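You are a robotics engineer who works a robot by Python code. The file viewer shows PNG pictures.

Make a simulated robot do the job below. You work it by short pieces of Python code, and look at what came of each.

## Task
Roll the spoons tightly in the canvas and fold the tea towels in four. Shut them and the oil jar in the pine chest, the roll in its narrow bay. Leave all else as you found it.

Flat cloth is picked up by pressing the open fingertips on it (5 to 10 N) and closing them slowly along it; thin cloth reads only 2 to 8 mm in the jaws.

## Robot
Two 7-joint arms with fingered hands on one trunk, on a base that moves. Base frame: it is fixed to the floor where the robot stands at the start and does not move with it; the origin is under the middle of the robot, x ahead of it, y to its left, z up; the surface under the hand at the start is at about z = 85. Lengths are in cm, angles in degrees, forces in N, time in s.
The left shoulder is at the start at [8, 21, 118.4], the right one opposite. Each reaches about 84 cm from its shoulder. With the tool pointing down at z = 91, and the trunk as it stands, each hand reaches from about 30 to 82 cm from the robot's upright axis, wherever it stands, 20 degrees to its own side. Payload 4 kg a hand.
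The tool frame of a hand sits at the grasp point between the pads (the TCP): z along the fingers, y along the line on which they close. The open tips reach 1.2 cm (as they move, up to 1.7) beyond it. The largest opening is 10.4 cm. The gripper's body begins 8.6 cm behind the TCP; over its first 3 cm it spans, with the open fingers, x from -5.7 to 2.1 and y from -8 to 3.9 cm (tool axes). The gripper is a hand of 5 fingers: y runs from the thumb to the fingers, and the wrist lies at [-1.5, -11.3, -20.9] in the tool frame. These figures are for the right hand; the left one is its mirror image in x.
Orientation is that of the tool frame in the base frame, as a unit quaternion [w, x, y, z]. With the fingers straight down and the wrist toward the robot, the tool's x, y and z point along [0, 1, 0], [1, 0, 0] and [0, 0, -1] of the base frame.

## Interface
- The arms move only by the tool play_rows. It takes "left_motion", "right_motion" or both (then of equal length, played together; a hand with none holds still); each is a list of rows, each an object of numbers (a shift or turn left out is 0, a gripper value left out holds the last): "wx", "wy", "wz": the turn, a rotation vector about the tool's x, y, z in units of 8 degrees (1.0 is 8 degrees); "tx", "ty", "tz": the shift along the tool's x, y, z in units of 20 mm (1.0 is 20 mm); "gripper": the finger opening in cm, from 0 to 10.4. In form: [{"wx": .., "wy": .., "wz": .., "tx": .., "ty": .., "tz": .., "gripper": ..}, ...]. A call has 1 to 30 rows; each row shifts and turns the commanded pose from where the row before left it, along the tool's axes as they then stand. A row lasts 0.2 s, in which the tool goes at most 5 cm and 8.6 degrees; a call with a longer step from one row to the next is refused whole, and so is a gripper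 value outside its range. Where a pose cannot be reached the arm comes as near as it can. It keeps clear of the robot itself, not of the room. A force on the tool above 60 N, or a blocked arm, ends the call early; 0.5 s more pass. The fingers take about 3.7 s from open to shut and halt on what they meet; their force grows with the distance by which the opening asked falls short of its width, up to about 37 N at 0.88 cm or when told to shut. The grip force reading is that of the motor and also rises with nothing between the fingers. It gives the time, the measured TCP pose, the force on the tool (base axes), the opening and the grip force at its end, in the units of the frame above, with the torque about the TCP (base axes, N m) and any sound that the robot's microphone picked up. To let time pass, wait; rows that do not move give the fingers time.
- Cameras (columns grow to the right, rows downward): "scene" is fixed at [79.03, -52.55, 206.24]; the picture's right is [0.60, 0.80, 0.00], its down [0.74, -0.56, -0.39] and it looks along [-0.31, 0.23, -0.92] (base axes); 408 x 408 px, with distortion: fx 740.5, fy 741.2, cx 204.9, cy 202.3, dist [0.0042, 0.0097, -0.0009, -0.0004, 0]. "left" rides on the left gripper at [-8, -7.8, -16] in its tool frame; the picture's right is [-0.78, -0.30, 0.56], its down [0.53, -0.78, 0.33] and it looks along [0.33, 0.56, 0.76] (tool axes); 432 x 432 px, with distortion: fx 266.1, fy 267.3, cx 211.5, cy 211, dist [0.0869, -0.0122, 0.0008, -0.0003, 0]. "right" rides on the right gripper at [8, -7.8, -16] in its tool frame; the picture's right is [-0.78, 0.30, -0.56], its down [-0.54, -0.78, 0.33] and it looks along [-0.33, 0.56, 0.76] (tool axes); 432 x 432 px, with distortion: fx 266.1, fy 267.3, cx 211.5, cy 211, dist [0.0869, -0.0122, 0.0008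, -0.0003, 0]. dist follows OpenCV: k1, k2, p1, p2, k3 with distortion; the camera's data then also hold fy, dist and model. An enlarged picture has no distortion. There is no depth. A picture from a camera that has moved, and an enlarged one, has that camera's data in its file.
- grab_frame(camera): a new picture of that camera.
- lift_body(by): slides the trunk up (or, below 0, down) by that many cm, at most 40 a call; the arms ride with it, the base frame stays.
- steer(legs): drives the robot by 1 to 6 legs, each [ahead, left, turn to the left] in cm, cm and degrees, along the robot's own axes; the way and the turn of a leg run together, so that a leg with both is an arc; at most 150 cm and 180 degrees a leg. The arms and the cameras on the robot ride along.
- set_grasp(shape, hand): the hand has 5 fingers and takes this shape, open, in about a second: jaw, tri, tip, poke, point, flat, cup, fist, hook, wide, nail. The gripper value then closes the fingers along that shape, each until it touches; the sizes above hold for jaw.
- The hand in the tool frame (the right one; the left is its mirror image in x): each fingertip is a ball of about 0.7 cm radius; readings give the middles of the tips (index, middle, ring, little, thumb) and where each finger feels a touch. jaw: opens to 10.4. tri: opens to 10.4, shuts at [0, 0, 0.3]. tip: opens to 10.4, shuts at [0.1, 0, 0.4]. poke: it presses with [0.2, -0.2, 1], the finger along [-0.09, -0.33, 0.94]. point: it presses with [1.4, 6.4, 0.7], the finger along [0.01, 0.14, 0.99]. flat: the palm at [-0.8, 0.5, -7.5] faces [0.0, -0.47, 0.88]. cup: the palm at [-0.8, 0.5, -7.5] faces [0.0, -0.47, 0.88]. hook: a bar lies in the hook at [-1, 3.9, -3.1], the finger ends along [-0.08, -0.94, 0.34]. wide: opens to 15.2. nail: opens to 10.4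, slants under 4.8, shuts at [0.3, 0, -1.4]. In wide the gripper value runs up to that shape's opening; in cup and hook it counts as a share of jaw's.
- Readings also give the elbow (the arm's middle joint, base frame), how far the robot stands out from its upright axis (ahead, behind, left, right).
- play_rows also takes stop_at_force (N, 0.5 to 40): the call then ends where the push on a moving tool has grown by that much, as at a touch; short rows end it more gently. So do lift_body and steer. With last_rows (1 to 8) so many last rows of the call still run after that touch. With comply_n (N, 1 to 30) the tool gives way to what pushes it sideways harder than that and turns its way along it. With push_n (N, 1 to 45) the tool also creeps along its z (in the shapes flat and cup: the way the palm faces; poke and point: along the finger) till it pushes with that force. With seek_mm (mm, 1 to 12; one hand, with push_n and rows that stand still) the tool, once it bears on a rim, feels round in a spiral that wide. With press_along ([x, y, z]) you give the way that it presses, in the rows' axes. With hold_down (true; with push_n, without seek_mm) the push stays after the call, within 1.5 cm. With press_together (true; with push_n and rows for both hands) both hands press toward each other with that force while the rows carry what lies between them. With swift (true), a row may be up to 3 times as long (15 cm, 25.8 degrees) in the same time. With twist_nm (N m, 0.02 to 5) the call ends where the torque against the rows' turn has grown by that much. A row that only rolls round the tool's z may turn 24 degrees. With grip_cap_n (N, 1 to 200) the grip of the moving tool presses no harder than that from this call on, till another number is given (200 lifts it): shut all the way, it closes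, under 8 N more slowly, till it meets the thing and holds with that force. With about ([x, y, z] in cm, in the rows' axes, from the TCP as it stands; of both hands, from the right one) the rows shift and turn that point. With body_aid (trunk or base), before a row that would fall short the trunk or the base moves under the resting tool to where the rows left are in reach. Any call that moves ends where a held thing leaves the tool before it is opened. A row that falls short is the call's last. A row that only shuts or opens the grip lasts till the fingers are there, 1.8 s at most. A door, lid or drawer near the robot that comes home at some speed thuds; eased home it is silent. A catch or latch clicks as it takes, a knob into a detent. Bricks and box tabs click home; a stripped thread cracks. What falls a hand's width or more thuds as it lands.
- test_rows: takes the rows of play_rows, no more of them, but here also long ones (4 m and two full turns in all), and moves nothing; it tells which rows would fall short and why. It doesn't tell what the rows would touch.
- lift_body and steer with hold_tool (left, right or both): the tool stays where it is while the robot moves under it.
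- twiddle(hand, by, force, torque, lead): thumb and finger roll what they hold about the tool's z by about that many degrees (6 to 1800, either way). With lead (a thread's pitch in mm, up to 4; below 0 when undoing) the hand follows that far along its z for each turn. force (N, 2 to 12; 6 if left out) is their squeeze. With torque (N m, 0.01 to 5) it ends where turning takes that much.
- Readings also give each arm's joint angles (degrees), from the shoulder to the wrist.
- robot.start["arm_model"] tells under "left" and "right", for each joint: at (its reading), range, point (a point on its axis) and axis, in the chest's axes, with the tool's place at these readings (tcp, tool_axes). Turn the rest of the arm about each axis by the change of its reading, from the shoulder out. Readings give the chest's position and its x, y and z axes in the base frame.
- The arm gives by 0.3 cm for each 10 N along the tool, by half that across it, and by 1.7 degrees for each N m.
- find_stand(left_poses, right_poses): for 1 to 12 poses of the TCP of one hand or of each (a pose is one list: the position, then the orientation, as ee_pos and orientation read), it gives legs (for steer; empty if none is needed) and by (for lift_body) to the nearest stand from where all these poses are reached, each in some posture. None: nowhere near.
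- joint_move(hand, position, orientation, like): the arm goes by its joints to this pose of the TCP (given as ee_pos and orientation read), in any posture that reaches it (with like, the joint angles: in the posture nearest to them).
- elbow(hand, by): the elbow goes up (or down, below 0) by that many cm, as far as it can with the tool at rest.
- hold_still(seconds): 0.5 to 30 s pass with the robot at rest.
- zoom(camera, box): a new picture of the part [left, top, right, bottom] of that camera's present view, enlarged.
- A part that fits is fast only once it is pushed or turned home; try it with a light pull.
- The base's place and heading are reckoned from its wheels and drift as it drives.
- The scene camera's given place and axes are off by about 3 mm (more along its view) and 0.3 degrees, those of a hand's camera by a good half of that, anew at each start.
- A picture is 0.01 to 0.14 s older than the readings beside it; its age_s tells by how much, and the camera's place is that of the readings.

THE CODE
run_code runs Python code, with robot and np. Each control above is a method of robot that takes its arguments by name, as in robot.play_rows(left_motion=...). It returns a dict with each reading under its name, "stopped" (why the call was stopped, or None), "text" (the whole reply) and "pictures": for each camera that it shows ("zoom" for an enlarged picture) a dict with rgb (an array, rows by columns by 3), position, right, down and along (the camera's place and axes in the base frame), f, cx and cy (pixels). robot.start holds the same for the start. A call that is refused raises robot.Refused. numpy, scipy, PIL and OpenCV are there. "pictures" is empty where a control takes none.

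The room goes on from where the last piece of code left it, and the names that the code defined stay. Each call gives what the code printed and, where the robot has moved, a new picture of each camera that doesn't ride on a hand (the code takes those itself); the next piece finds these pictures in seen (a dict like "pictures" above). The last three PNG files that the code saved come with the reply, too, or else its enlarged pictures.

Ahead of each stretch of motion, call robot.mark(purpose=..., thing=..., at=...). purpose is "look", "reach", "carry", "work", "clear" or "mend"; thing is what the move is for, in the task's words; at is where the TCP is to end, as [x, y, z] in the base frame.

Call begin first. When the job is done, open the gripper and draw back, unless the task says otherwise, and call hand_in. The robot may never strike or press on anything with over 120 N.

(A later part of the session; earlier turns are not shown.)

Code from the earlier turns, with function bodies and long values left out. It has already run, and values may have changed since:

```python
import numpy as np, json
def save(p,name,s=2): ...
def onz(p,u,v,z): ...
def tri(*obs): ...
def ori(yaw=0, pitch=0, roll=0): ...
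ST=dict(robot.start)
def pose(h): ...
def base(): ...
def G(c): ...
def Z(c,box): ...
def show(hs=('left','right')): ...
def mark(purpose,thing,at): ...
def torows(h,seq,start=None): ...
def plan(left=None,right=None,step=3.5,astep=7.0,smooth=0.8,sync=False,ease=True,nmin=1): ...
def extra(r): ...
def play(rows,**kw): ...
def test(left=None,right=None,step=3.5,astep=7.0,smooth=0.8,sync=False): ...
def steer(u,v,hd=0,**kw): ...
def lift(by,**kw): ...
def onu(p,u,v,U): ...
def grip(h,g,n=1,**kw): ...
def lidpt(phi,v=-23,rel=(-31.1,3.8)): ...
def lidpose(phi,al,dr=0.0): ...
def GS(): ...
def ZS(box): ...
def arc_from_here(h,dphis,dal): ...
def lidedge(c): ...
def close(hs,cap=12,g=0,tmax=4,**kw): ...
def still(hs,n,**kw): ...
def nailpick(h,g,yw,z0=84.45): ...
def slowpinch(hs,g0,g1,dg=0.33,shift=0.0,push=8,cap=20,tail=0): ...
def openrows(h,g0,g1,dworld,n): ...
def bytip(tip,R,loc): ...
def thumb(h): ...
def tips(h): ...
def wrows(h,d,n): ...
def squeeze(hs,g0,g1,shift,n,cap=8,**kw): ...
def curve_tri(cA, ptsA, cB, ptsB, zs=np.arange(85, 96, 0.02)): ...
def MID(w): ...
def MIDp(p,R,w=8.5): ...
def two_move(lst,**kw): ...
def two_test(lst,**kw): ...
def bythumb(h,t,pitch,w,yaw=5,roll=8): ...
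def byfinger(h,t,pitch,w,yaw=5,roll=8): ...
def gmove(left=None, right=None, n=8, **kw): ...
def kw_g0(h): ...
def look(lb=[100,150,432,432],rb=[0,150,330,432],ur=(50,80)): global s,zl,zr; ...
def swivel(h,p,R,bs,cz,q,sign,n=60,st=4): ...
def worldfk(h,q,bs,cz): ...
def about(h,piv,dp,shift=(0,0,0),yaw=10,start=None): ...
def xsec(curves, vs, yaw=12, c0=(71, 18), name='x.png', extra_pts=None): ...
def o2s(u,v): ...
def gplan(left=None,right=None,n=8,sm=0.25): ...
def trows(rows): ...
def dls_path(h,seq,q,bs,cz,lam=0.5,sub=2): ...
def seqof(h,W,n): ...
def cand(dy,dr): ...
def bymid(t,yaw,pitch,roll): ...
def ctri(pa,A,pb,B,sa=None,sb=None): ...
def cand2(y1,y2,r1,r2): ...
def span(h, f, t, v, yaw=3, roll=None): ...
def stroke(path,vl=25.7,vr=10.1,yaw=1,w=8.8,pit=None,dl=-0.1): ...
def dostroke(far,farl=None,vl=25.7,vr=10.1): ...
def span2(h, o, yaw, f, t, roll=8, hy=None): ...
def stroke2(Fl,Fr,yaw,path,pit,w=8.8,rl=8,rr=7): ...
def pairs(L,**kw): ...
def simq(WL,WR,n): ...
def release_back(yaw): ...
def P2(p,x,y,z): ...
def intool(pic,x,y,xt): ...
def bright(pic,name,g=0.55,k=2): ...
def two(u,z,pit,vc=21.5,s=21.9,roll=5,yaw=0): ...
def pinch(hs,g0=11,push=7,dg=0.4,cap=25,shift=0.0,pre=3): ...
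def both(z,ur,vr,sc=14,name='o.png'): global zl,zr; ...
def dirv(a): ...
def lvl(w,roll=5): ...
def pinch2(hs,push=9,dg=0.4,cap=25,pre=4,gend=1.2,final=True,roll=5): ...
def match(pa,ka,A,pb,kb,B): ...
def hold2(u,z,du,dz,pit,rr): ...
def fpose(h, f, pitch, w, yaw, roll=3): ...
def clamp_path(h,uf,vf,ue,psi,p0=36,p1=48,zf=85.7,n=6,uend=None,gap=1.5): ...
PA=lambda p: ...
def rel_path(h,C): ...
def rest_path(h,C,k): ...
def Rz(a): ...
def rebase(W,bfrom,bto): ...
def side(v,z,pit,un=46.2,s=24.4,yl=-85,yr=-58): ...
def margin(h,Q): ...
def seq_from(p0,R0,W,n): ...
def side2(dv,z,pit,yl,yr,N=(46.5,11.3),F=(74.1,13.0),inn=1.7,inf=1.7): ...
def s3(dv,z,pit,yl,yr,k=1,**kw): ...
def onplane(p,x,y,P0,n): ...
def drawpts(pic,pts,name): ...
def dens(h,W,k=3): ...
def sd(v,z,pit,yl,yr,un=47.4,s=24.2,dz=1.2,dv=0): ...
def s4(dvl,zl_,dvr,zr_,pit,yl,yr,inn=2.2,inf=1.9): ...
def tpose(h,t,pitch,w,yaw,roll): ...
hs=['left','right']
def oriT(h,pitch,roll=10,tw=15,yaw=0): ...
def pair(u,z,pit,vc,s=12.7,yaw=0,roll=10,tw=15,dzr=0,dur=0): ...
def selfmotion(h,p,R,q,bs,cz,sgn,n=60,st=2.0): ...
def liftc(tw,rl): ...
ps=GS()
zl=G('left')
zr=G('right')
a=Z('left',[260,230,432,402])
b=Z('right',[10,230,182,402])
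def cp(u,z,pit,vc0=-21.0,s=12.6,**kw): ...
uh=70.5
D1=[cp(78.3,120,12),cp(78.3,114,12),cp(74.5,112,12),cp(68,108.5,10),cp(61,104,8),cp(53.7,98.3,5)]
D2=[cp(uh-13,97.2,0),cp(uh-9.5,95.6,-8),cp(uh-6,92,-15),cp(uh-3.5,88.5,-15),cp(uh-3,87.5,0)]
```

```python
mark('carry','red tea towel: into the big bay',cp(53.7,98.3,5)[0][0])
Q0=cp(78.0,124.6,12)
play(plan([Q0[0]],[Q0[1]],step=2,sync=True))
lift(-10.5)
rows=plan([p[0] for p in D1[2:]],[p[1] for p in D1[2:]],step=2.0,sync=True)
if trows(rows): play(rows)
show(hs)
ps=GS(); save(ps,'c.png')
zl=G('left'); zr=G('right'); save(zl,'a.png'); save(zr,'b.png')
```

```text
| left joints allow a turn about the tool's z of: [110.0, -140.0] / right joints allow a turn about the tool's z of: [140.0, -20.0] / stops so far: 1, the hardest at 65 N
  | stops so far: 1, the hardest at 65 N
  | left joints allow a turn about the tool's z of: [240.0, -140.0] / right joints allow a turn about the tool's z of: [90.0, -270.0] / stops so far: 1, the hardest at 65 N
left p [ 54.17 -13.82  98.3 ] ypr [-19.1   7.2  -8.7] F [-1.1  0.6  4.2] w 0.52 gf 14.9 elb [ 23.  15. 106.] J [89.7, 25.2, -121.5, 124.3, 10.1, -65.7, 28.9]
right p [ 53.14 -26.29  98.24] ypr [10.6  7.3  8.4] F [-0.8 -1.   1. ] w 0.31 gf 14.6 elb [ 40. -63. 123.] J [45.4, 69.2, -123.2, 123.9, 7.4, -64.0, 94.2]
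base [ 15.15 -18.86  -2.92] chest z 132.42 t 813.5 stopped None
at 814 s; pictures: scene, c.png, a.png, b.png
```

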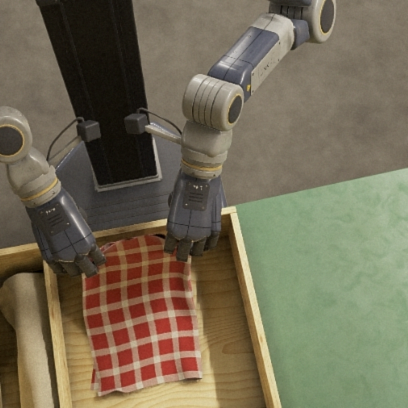

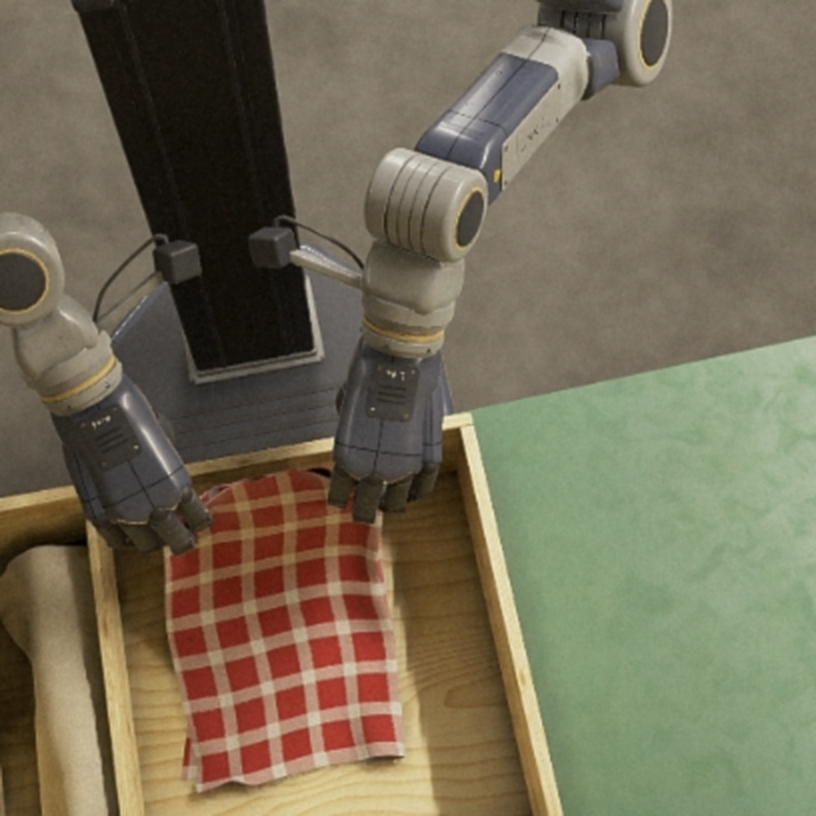

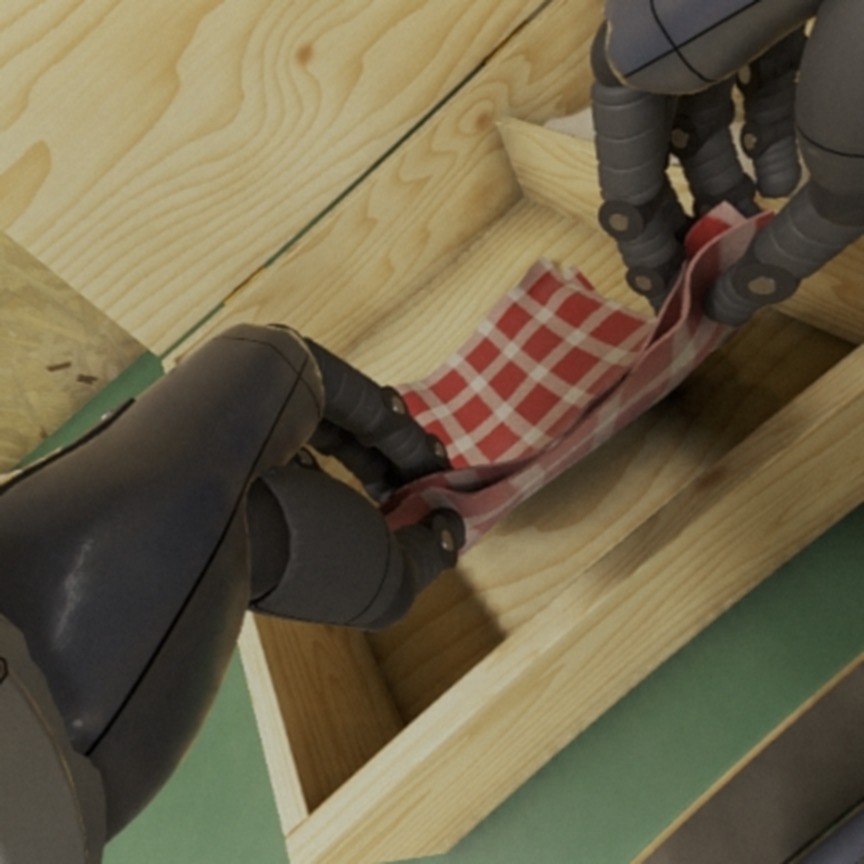

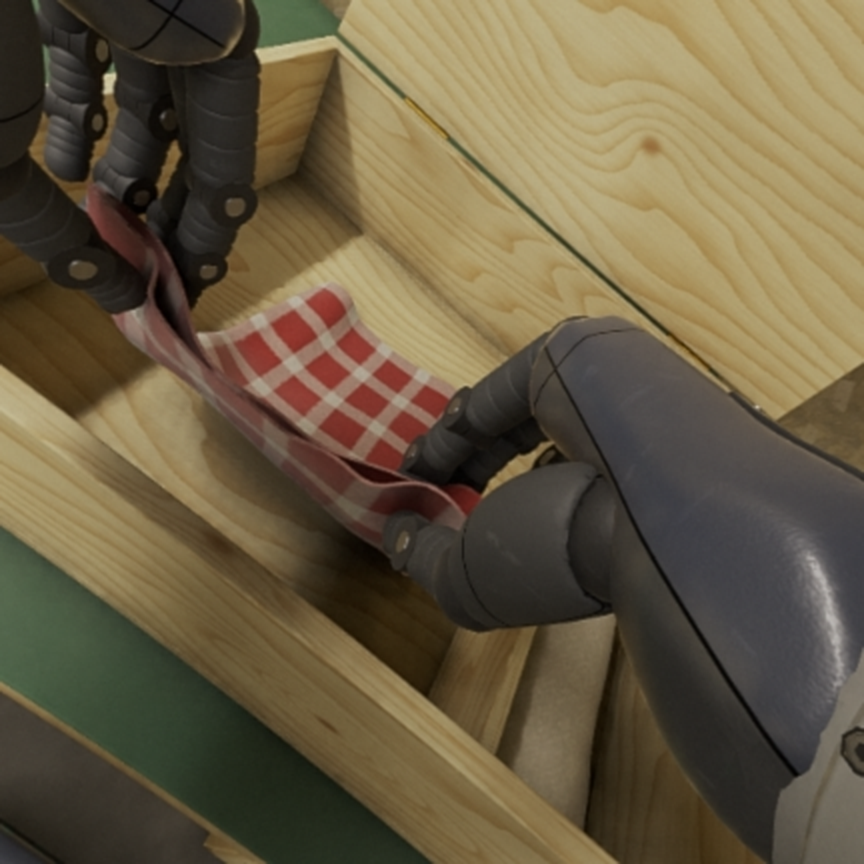

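```python
print('L',onz(zr,340/2,287/2,87).round(1),onz(ps,402/2,757/2,87).round(1),tri((zr,340/2,287/2),(ps,402/2,757/2)))
print('R',onz(zl,543/2,260/2,86.8).round(1),onz(ps,197/2,792/2,86.8).round(1),tri((zl,543/2,260/2),(ps,197/2,792/2)))
a=ZS([80,300,210,408]); save(a,'a.png')
b=Z('left',[220,100,340,220]); save(b,'b.png')
both(86.4,(50,82),(-36,-4),18,'o.png')
```

```text
L [ 74.  -15.4  87. ] [ 74.3 -13.2  87. ] (array([ 74.39, -14.24,  86.55]), [1.03, 1.03])
R [ 72.6 -31.1  86.8] [ 73.2 -29.6  86.8] (array([ 72.84, -30.34,  86.69]), [0.8, 0.8])
at 814 s; pictures: a.png, b.png, o.png
```

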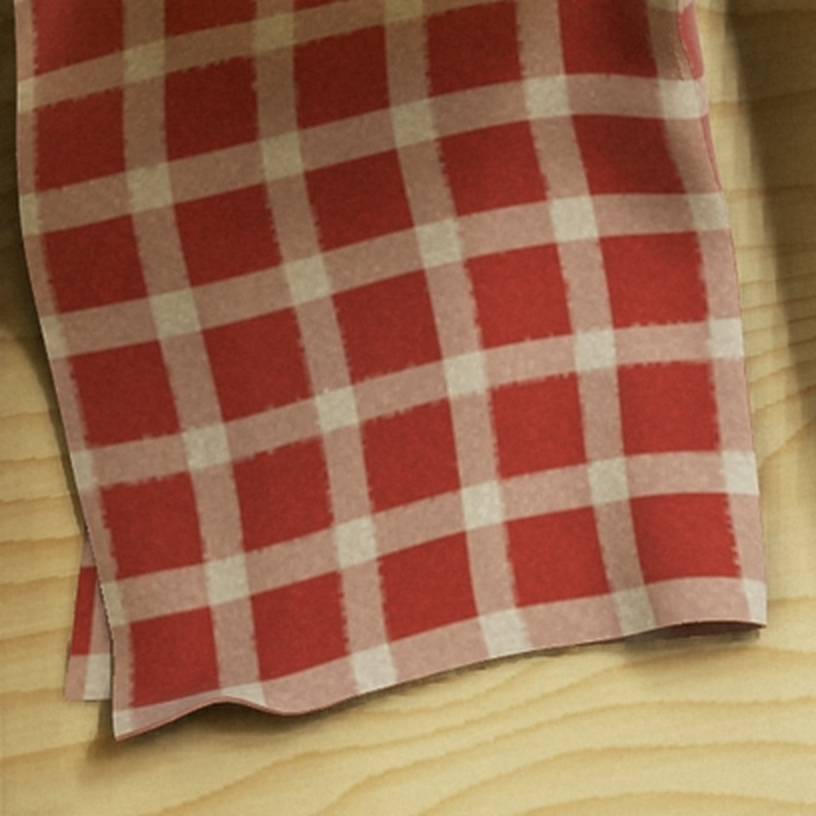

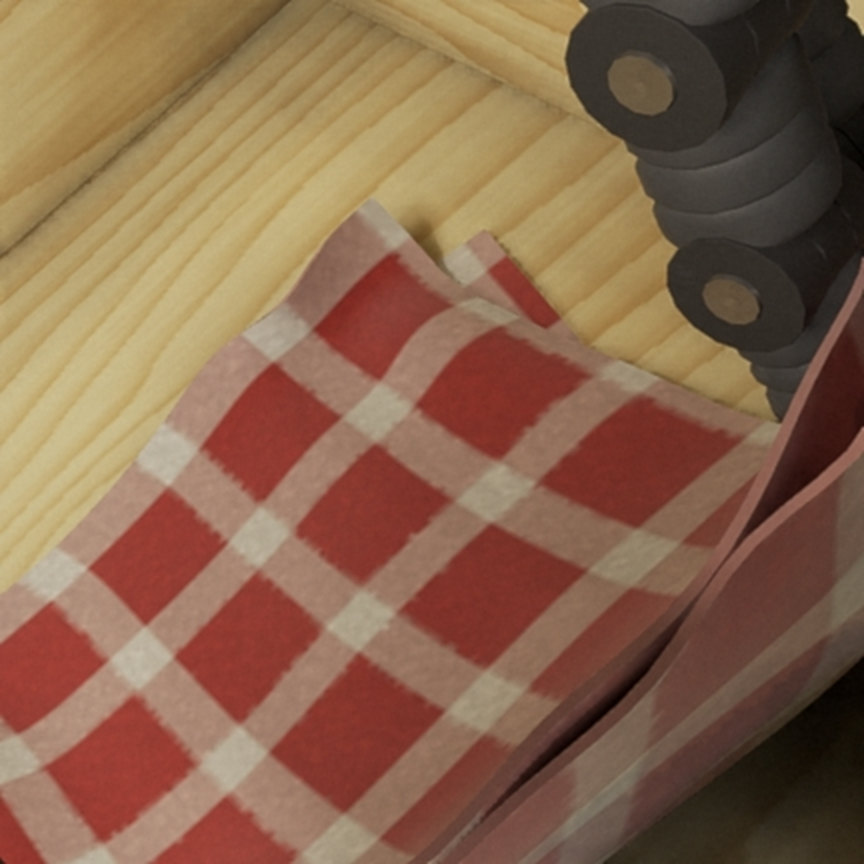

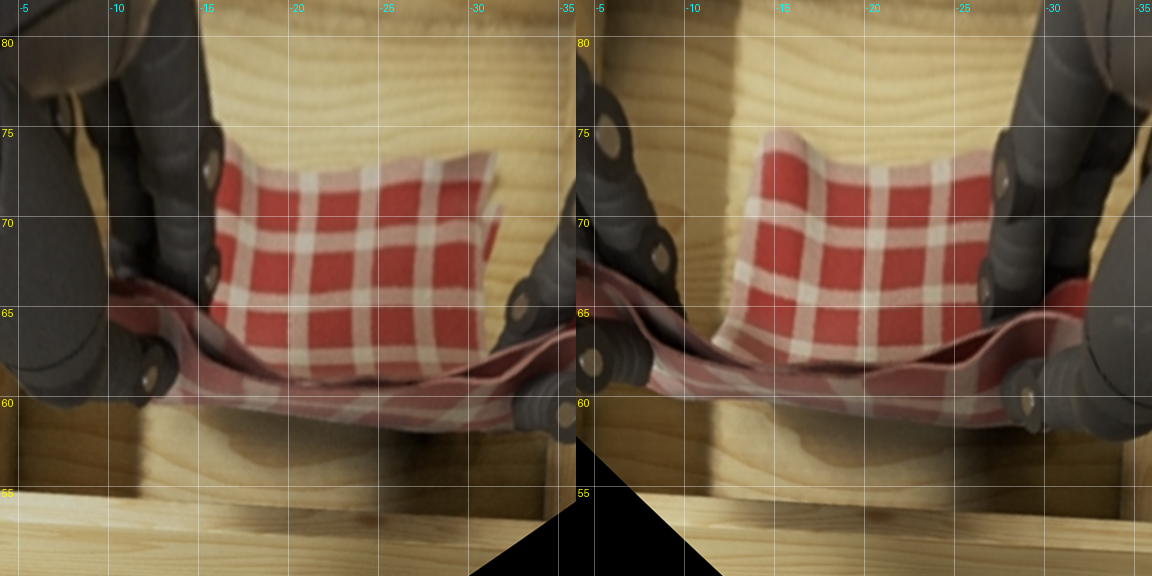

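```python
uh=73.0
D2=[cp(uh-16.5,97.6,3,vc0=-21.3),cp(uh-13.5,96.6,-1,vc0=-21.4),cp(uh-10.6,95.6,-7,vc0=-21.5),cp(uh-7.6,93.8,-13,vc0=-21.5),cp(uh-5.2,91.3,-17,vc0=-21.5),cp(uh-3.9,89.2,-17,vc0=-21.5)]
rows=plan([p[0] for p in D2],[p[1] for p in D2],step=1.8,sync=True)
mark('work','red tea towel: second fold',D2[-1][0][0])
if trows(rows): play(rows,stop_at_force=None) if False else play(rows)
show(hs)
a=ZS([40,238,240,408]); save(a,'c.png')
both(87,(54,80),(-36,-8),20,'o.png')
save(zl,'a.png')
```

```text
| left joints allow a turn about the tool's z of: [70.0, -100.0] / right joints allow a turn about the tool's z of: [100.0, -10.0] / stops so far: 1, the hardest at 65 N
left p [ 69.62 -15.47  89.22] ypr [-19.7 -13.9 -13.9] F [-1.8 -0.   0.8] w 0.52 gf 15.1 elb [ 41.  10. 109.] J [25.0, 41.2, -62.1, 69.0, 41.3, -65.3, 18.7]
right p [ 68.64 -28.11  89.24] ypr [ 10.7 -13.8  14.2] F [-1.4  0.  -1. ] w 0.3 gf 15.0 elb [ 47. -56. 126.] J [25.9, 76.3, -117.3, 71.0, 76.6, -34.1, 48.2]
base [ 15.15 -18.86  -2.92] chest z 132.49 t 816.9 stopped None
at 817 s; pictures: scene, c.png, o.png, a.png
```

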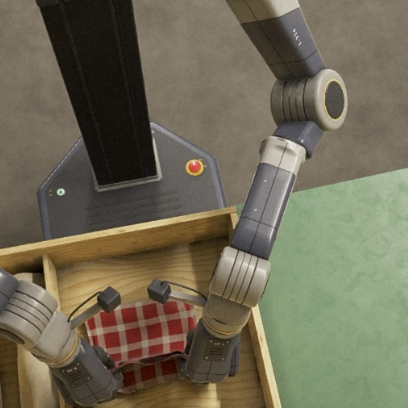

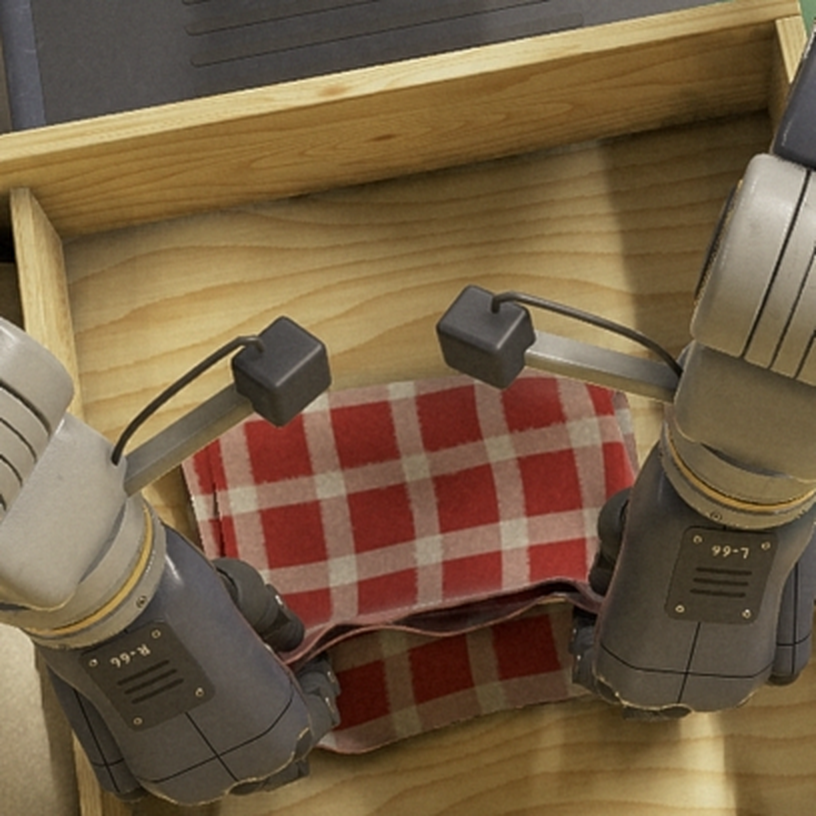

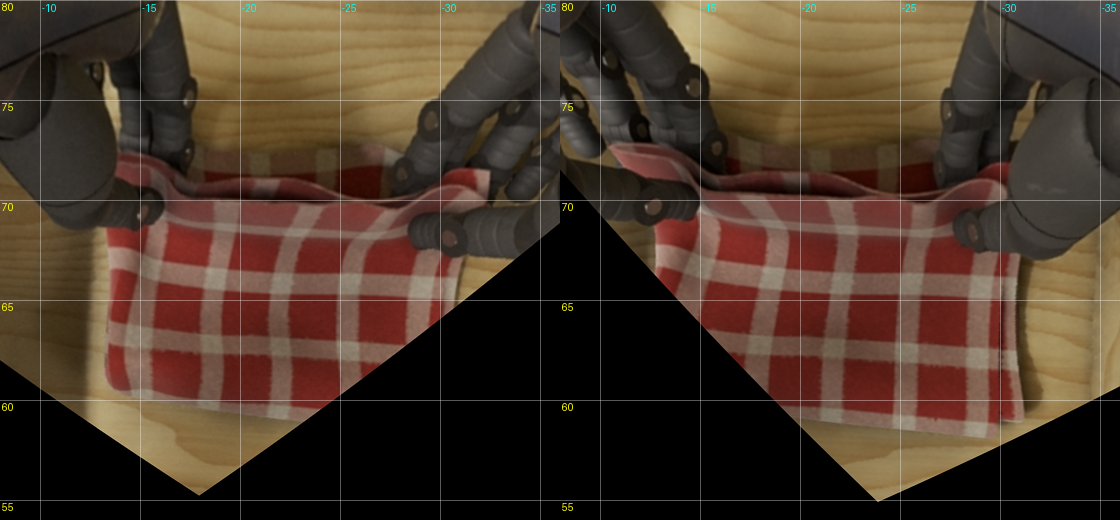

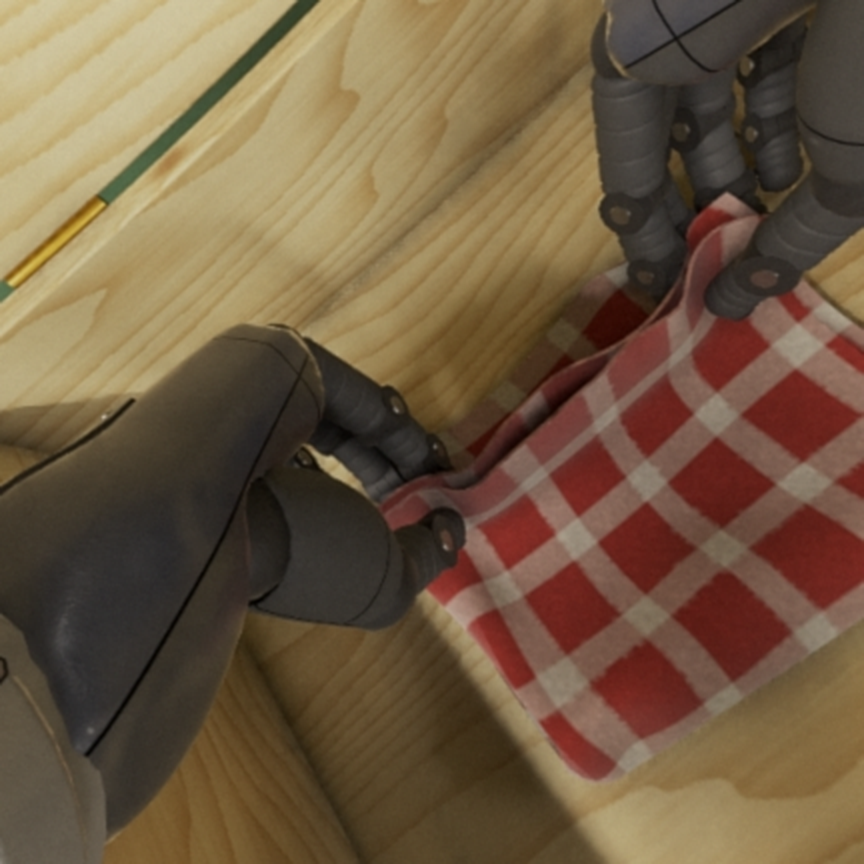

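```python
def tposeR(t,R,w,g=None): return (np.array(t,float)-R@np.array([0,-(w/2+0.8),0.3]),R,w if g is None else g)
def nogrip(rows):
    for k in rows:
        for r_ in rows[k]: r_.pop('gripper',None)
    return rows
T={h:tips(h)[4].copy() for h in hs}; print(T)
T['left'][0]+=0.25; T['right'][0]+=0.35
W={h:[tposeR([T[h][0],T[h][1],88.2],oriT(h,-8,9,15,-4.5),0.4),tposeR([T[h][0],T[h][1],87.6],oriT(h,1,8,15,-4.5),0.4)] for h in hs}
mark('work','red tea towel: press the end down',W['left'][-1][0])
play(nogrip(gplan(W['left'],W['right'],n=4)))
show(hs)
F0={h:ST[h+'_ft_force'][2] for h in hs}
still(hs,4,push_n=3)
show(hs); print(tips('left').round(2)); print(tips('right').round(2))
both(87,(54,80),(-36,-8),20,'o.png')
```

```text
{'left': array([ 69.25, -15.55,  89.24]), 'right': array([ 68.22, -28.1 ,  89.25])}
  | left joints allow a turn about the tool's z of: [110.0, -130.0] / right joints allow a turn about the tool's z of: [130.0, -110.0] / stops so far: 1, the hardest at 65 N
left p [ 70.46 -15.89  87.98] ypr [-19.2   3.   -7.4] F [-1.1 -0.5  3.1] w 0.52 gf 15.0 elb [ 36.  10. 106.] J [32.7, 30.3, -68.2, 77.9, 21.8, -49.8, 20.8]
right p [ 69.57 -28.    87.98] ypr [10.4  3.   7.3] F [-0.6 -1.1 -0.6] w 0.3 gf 14.8 elb [ 45. -57. 122.] J [30.6, 67.7, -116.9, 79.2, 26.8, -34.6, 78.8]
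base [ 15.15 -18.86  -2.92] chest z 132.5 t 818.3 stopped None
  | left joints allow a turn about the tool's z of: [110.0, -130.0] / right joints allow a turn about the tool's z of: [130.0, -110.0] / stops so far: 1, the hardest at 65 N
left p [ 70.45 -15.9   87.95] ypr [-19.2   2.9  -7.4] F [-1.5 -0.5  3.1] w 0.52 gf 14.8 elb [ 36.  10. 106.] J [32.7, 30.3, -68.2, 77.8, 21.8, -49.8, 20.8]
right p [ 69.53 -27.97  87.61] ypr [10.3  2.9  7.4] F [-0.2  0.8  0.8] w 0.3 gf 15.2 elb [ 44. -57. 122.] J [30.5, 67.1, -116.9, 78.6, 26.5, -34.4, 78.8]
base [ 15.15 -18.86  -2.92] chest z 132.5 t 819.4 stopped None
[[ 71.31 -16.94  87.67]
 [ 71.74 -15.35  87.54]
 [ 71.82 -13.58  87.66]
 [ 72.41 -11.93  88.57]
 [ 70.09 -15.98  87.86]]
[[ 70.57 -27.3   87.2 ]
 [ 70.67 -28.88  87.18]
 [ 70.33 -30.71  87.21]
 [ 70.73 -32.26  88.34]
 [ 69.13 -27.97  87.49]]
at 819 s; pictures: scene, o.png
```

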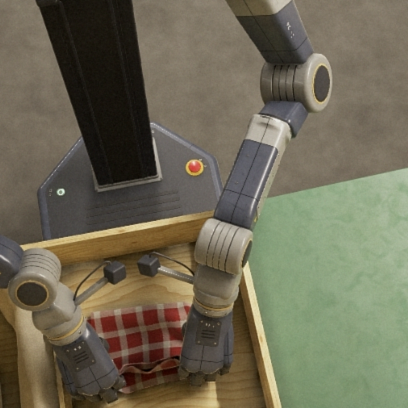

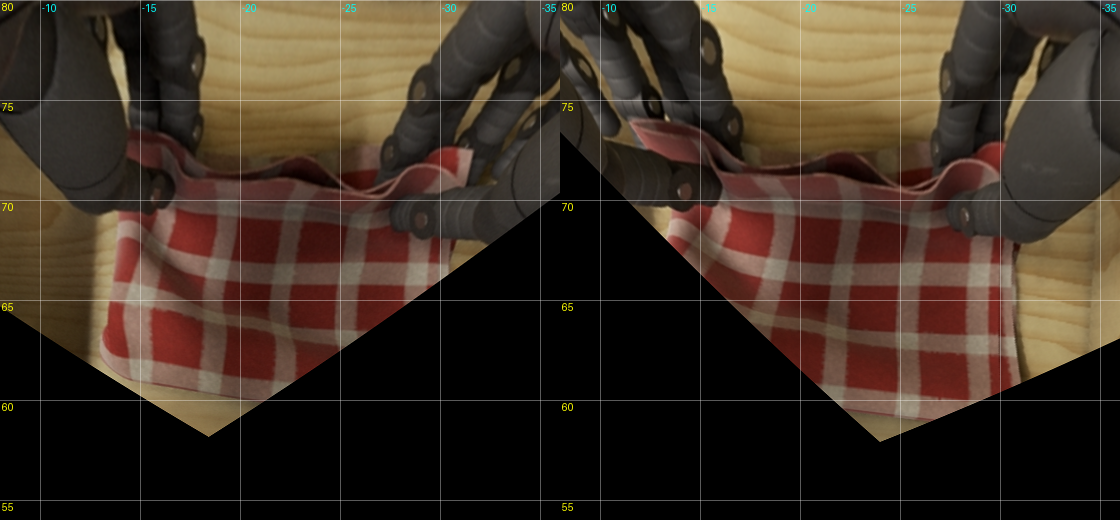

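```python
T={'left':(69.7,-15.8,87.45),'right':(68.8,-28.0,87.3)}
W={h:[tposeR(T[h],oriT(h,pt,8,15,-4.5),w,g) for pt,w,g in ((2,0.3,1.0),(5,1.2,2.0),(8,2.3,3.0),(10,3.4,4.0),(11,4.2,4.3))] for h in hs}
mark('clear','red tea towel',W['left'][-1][0])
rows=gplan(W['left'],W['right'],n=10)
if trows(rows): play(rows)
show(hs); print(tips('left').round(2)[[0,1,4]]); print(tips('right').round(2)[[0,1,4]])
save(G('left'),'a.png'); save(G('right'),'b.png'); save(ZS([40,238,240,408]),'c.png')
```

```text
| left joints allow a turn about the tool's z of: [130.0, -150.0] / right joints allow a turn about the tool's z of: [150.0, -130.0] / stops so far: 1, the hardest at 65 N
left p [ 72.28 -16.67  88.39] ypr [-20.   12.8  -4.9] F [-0.7 -0.3  2.8] w 4.15 gf 0.0 elb [ 34.  10. 105.] J [33.5, 26.1, -68.0, 77.8, 12.5, -39.2, 21.3]
right p [ 71.56 -27.5   88.18] ypr [10.7 12.8  5.2] F [0.9 0.7 0.7] w 4.18 gf 0.1 elb [ 42. -57. 118.] J [33.2, 59.1, -112.3, 78.4, 5.4, -35.8, 83.9]
base [ 15.15 -18.86  -2.92] chest z 132.5 t 821.9 stopped None
[[ 74.67 -18.29  88.7 ]
 [ 75.3  -16.66  88.5 ]
 [ 69.69 -15.72  87.45]]
[[ 74.12 -26.42  88.54]
 [ 74.5  -27.99  88.3 ]
 [ 68.72 -27.94  87.26]]
at 822 s; pictures: scene, a.png, b.png, c.png
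```

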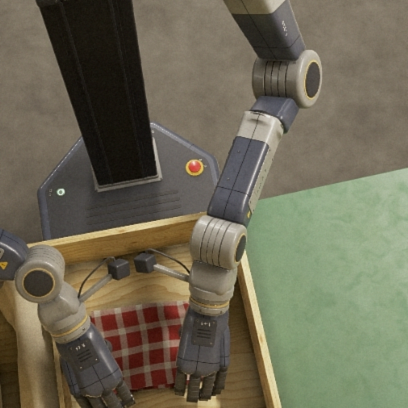

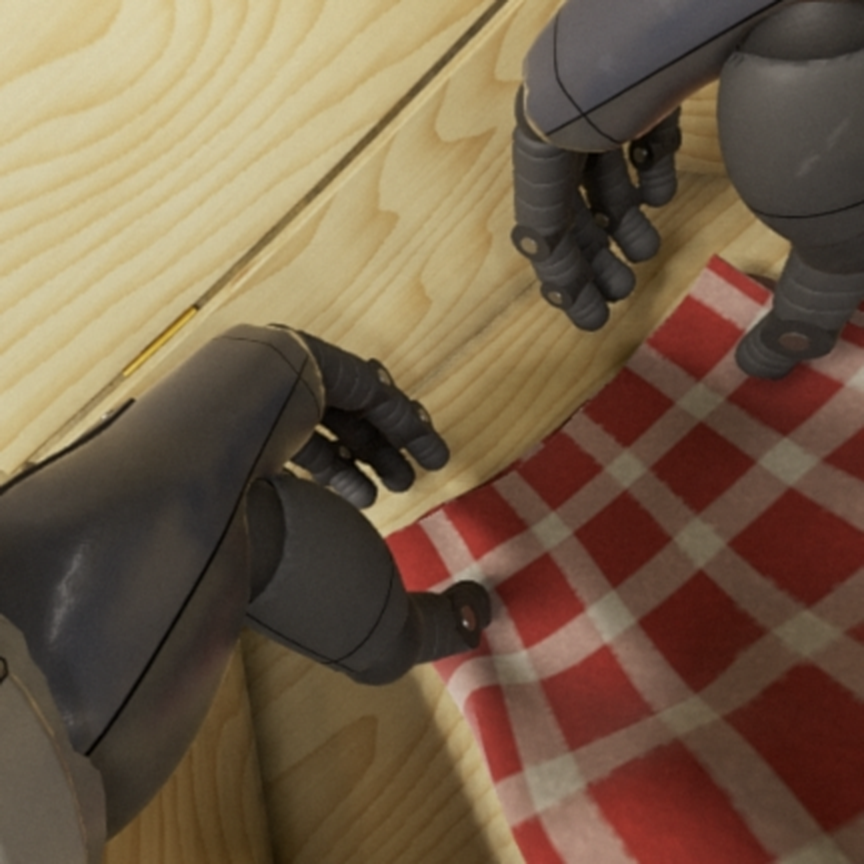

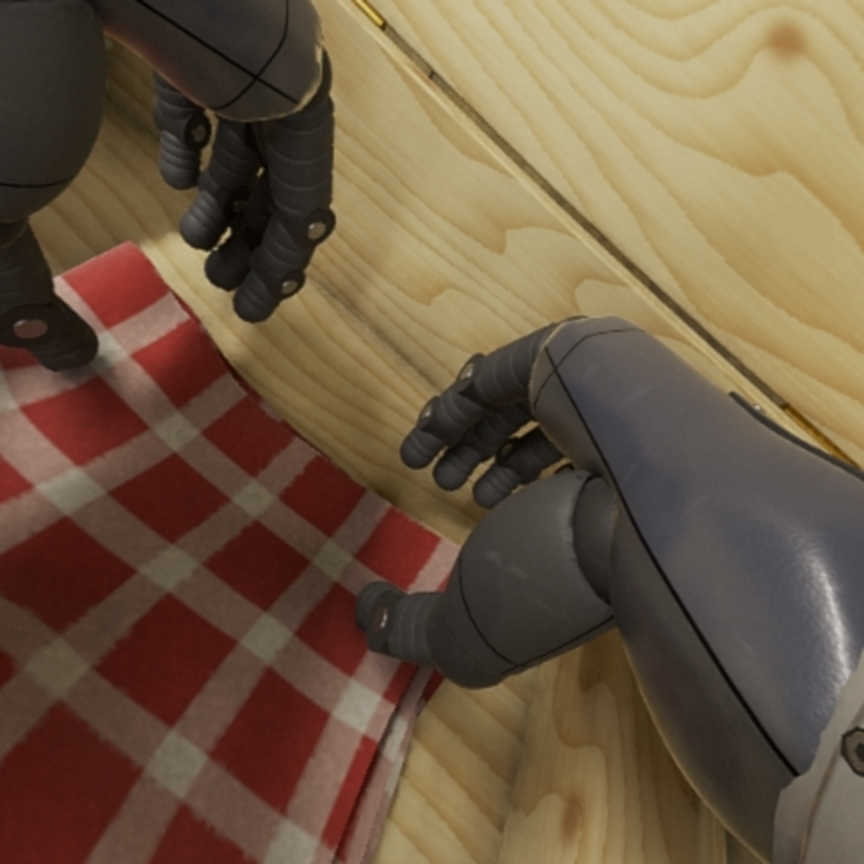

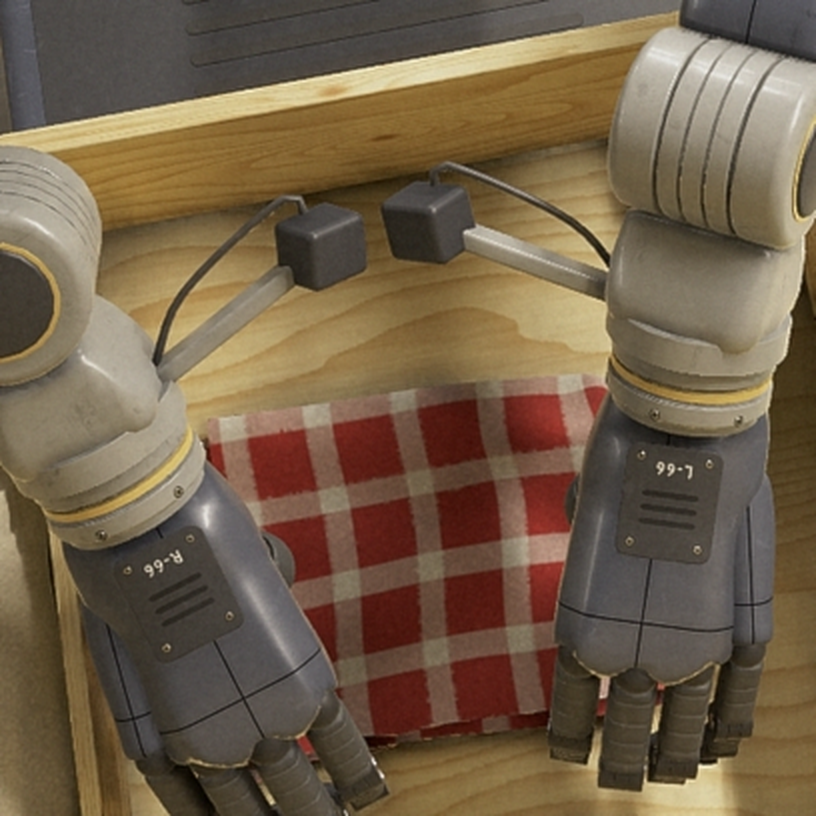

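```python
B3=(27,29,0)
look={'left':(np.array([83,43,111.]),ori(-8,12,-5)),'right':(np.array([83,15,111.]),ori(8,12,5))}
W={}
for h in hs:
    p,R=pose(h); sg=1 if h=='left' else -1
    W[h]=[(p+[0,0.3*sg,4],R),(p+[-0.5,0.8*sg,12],R)]+rebase([look[h]],B3,base())
    print(W[h][-1][0].round(1))
rows=plan(W['left'],W['right'],step=3.5,sync=True)
mark('reach','yellow tea towel',look['right'][0])
if trows(rows):
    play(rows)
    steer(*B3)
show(hs)
save(ZS([40,238,240,408]),'c.png')
zl=G('left'); zr=G('right'); save(zl,'a.png'); save(zr,'b.png')
```

```text
[ 71.8  -7.7 111. ]
[ 70.4 -35.7 111. ]
  | left joints allow a turn about the tool's z of: [190.0, -60.0] / right joints allow a turn about the tool's z of: [130.0, -10.0] / stops so far: 1, the hardest at 65 N
  | stops so far: 1, the hardest at 65 N
left p [ 82.97  43.26 110.98] ypr [-7.8 12.1 -5. ] F [-1.1 -2.3  1.4] w 4.15 gf 0.0 elb [ 50.  64. 110.] J [39.0, 44.9, -55.4, 105.8, 27.1, -79.1, 26.1]
right p [ 83.06  15.42 111.06] ypr [ 8.4 12.1  4.7] F [-0.1 -1.9  0.5] w 4.18 gf 0.0 elb [ 54. -16. 136.] J [48.3, 95.0, -101.4, 106.0, 46.2, -47.8, 72.6]
base [27.23 28.66  0.28] chest z 132.53 t 828.1 stopped None
at 828 s; pictures: scene, c.png, a.png, b.png
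```

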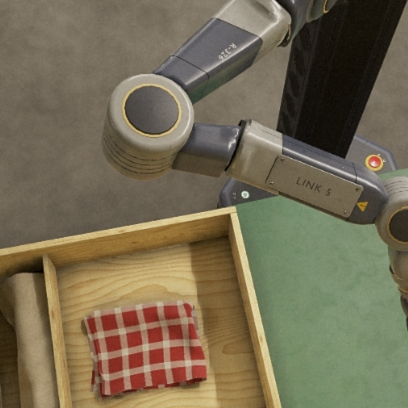

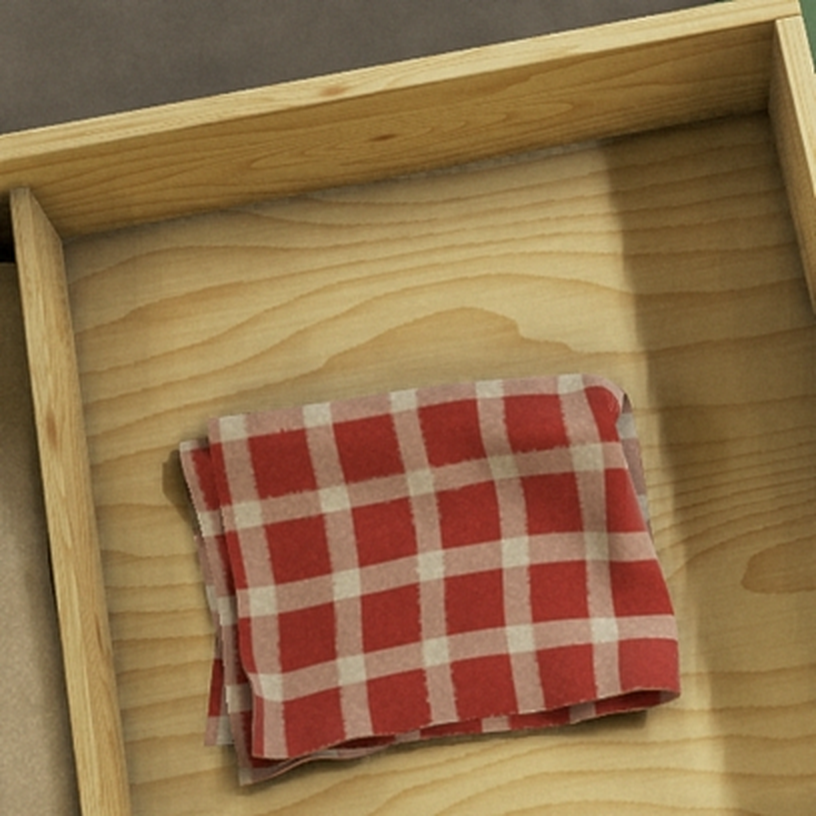

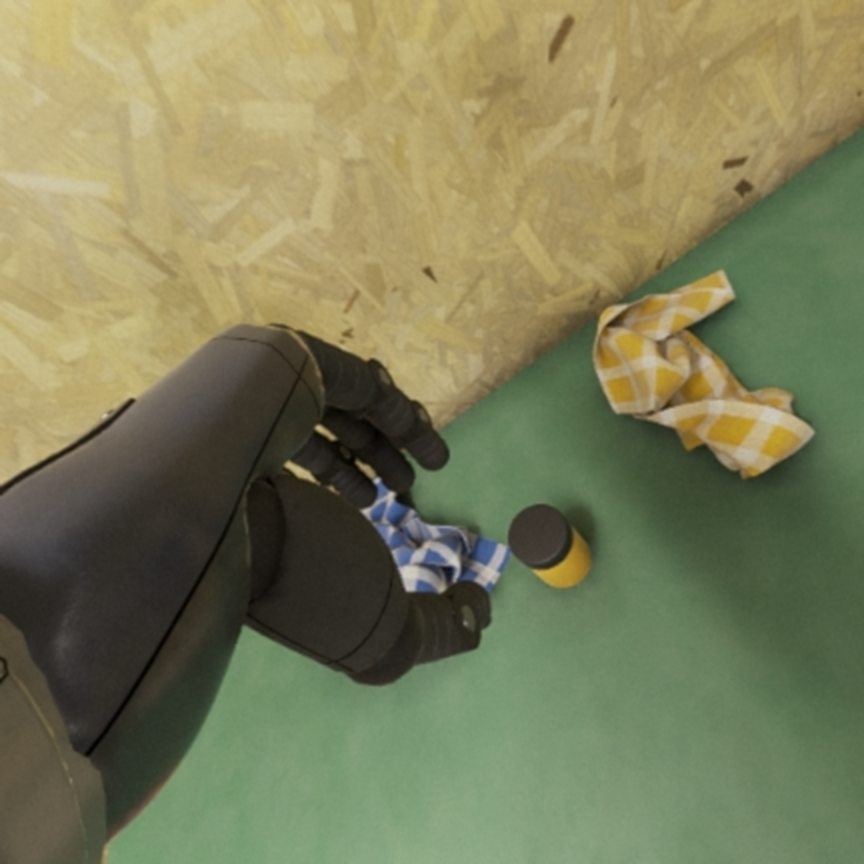

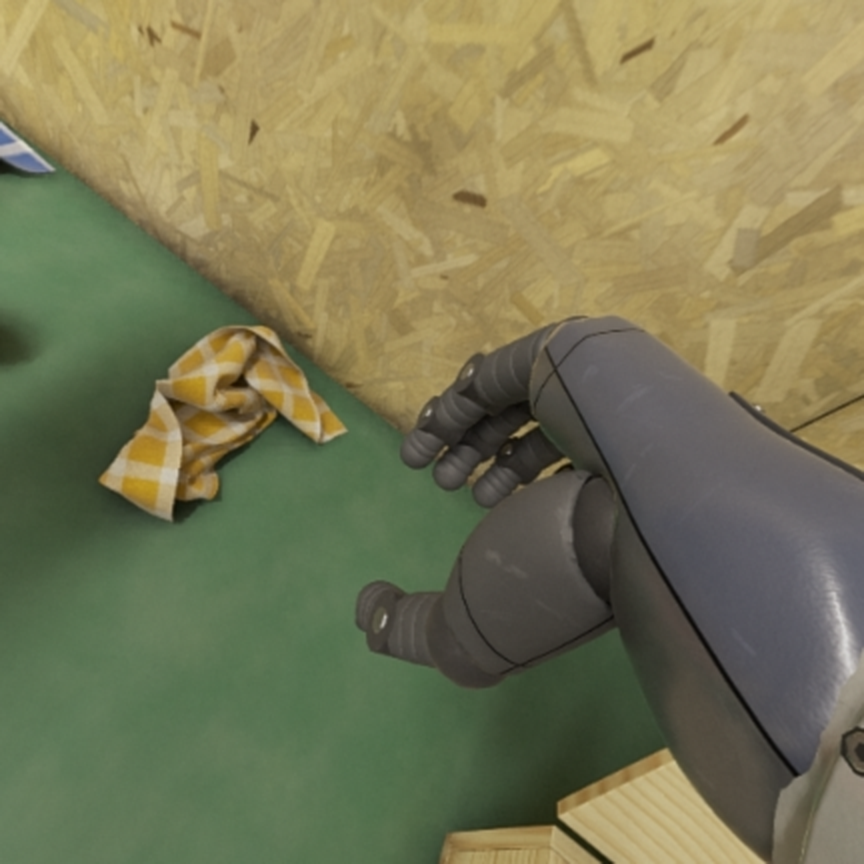

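```python
a=Z('left',[285,120,415,250]); save(a,'a.png')
b=Z('right',[45,145,180,280]); save(b,'b.png')
```

```text
at 828 s; pictures: a.png, b.png
```

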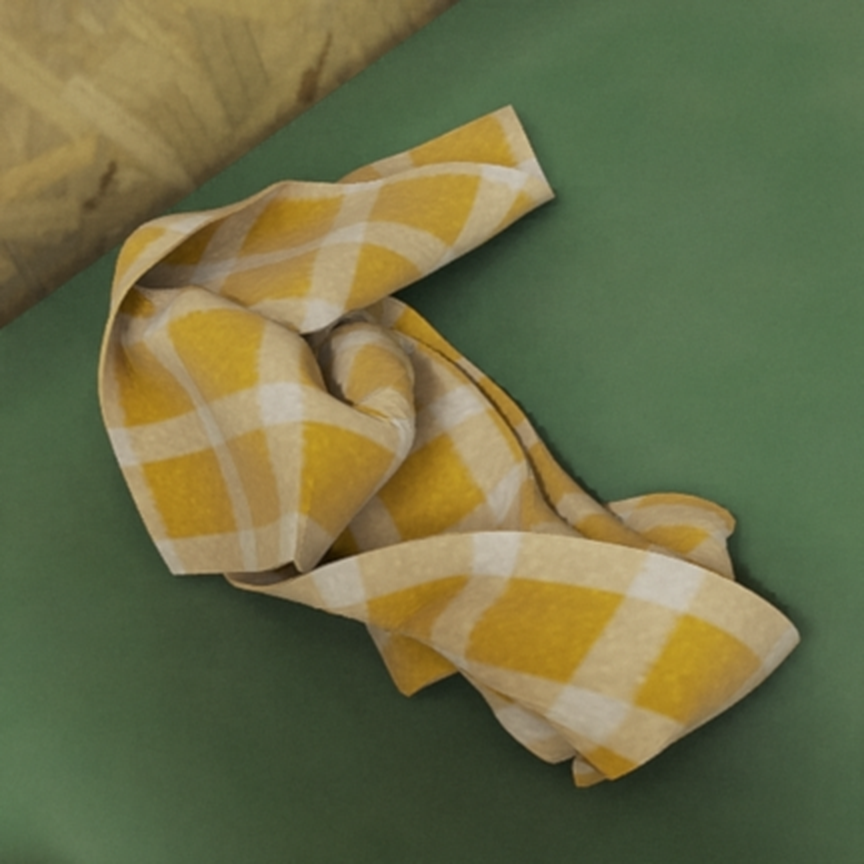

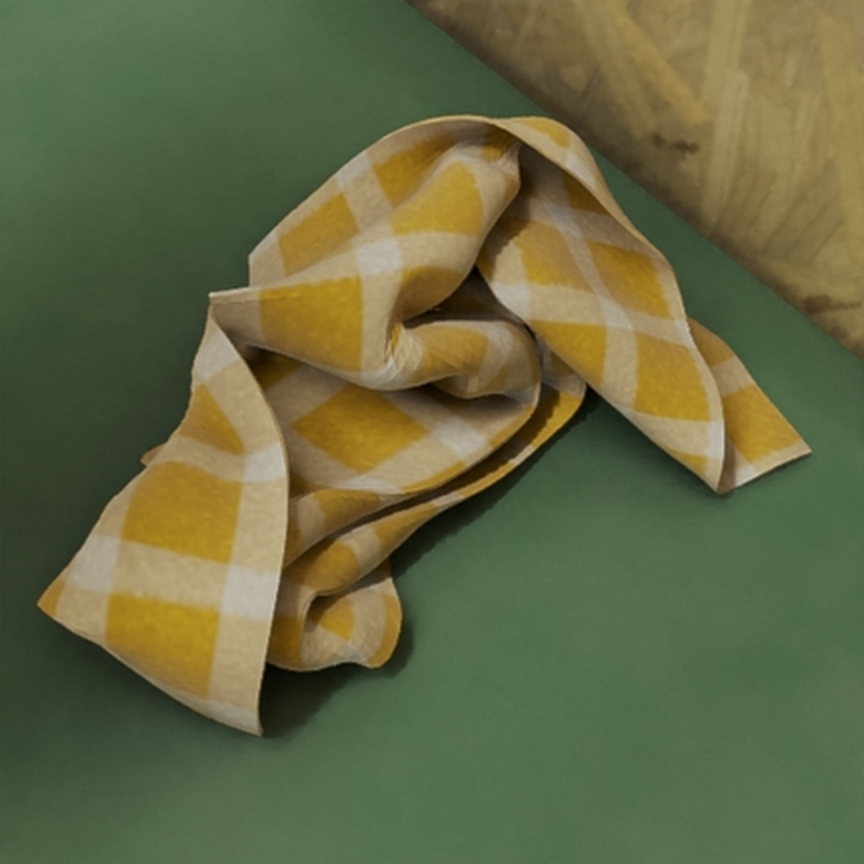

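```python
def T2(l,r,pa=None,pb=None):
    X,e=tri((pa or a,l[0]/2,l[1]/2),(pb or b,r[0]/2,r[1]/2)); return X.round(1).tolist(),e[0]
for n_,l,r in [('K1',(511,104),(811,452)),('K1 fold',(554,196),(720,492)),('K2',(173,574),(250,258)),('K2 ridge',(297,569),(210,294)),('K3',(408,695),(142,462)),
  ('K2 edge stripe',(113,445),(350,165)),('cross',(282,402),(375,254)),('near tip',(800,637),(261,736)),('near low',(612,779),(38,604)),('edge cross1',(497,535),(283,470)),('edge cross2',(680,560),(277,595)),('top',(135,230),(490,118))]:
    print(n_,T2(l,r))
```

```text
K1 ([108.3, 16.9, 85.8], 0.08)
K1 fold ([104.7, 18.5, 85.9], 0.11)
K2 ([101.4, 32.3, 86.2], 0.08)
K2 ridge ([96.4, 30.9, 90.6], 0.21)
K3 ([94.8, 30.3, 85.9], 0.03)
K2 edge stripe ([103.5, 31.6, 89.3], 0.05)
cross ([99.2, 28.8, 92.0], 0.09)
near tip ([90.7, 23.8, 86.1], 0.01)
near low ([89.5, 29.0, 87.9], 0.02)
edge cross1 ([94.8, 27.2, 89.3], 0.03)
edge cross2 ([91.8, 25.3, 89.5], 0.06)
top ([103.2, 28.8, 94.7], 0.36)
at 828 s; pictures: none, as the robot has not moved
```

```python
Rr=ori(20,0,38); tgt=np.array([91.0,26.1,88.0])
stage=tgt-Rr[:,2]*6+np.array([0,0,0.5]); print(stage)
WR=[(stage+np.array([-1,-2,5]),ori(16,4,28)),(stage,Rr)]
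simq(None,WR,10)
rows=gplan(None,[WR[0]+(3.6,),WR[1]+(3.0,)],n=10)
mark('reach','yellow tea towel: near corner',tgt)
if trows(rows): play(rows)
show(['right'])
a=Z('left',[335,170,425,260]); save(a,'a.png')
b=Z('right',[90,150,290,350]); save(b,'b.png')
```

```text
[92.26 22.63 93.23]
right
[[  33.   72. -100.   59.  107.  -28.    3.]
 [  20.   62.  -83.   32.  123.  -43.  -25.]]
  | right joints allow a turn about the tool's z of: [90.0, -20.0] / stops so far: 1, the hardest at 65 N
right p [92.34 22.54 93.19] ypr [19.7 -0.  38. ] F [-2.8 -1.9 -0.7] w 3.08 gf 0.1 elb [ 59.  -4. 118.] J [21.8, 61.6, -82.4, 34.6, 119.8, -42.7, -22.7]
base [27.23 28.66  0.28] chest z 132.51 t 830.7 stopped None
at 831 s; pictures: scene, a.png, b.png
```

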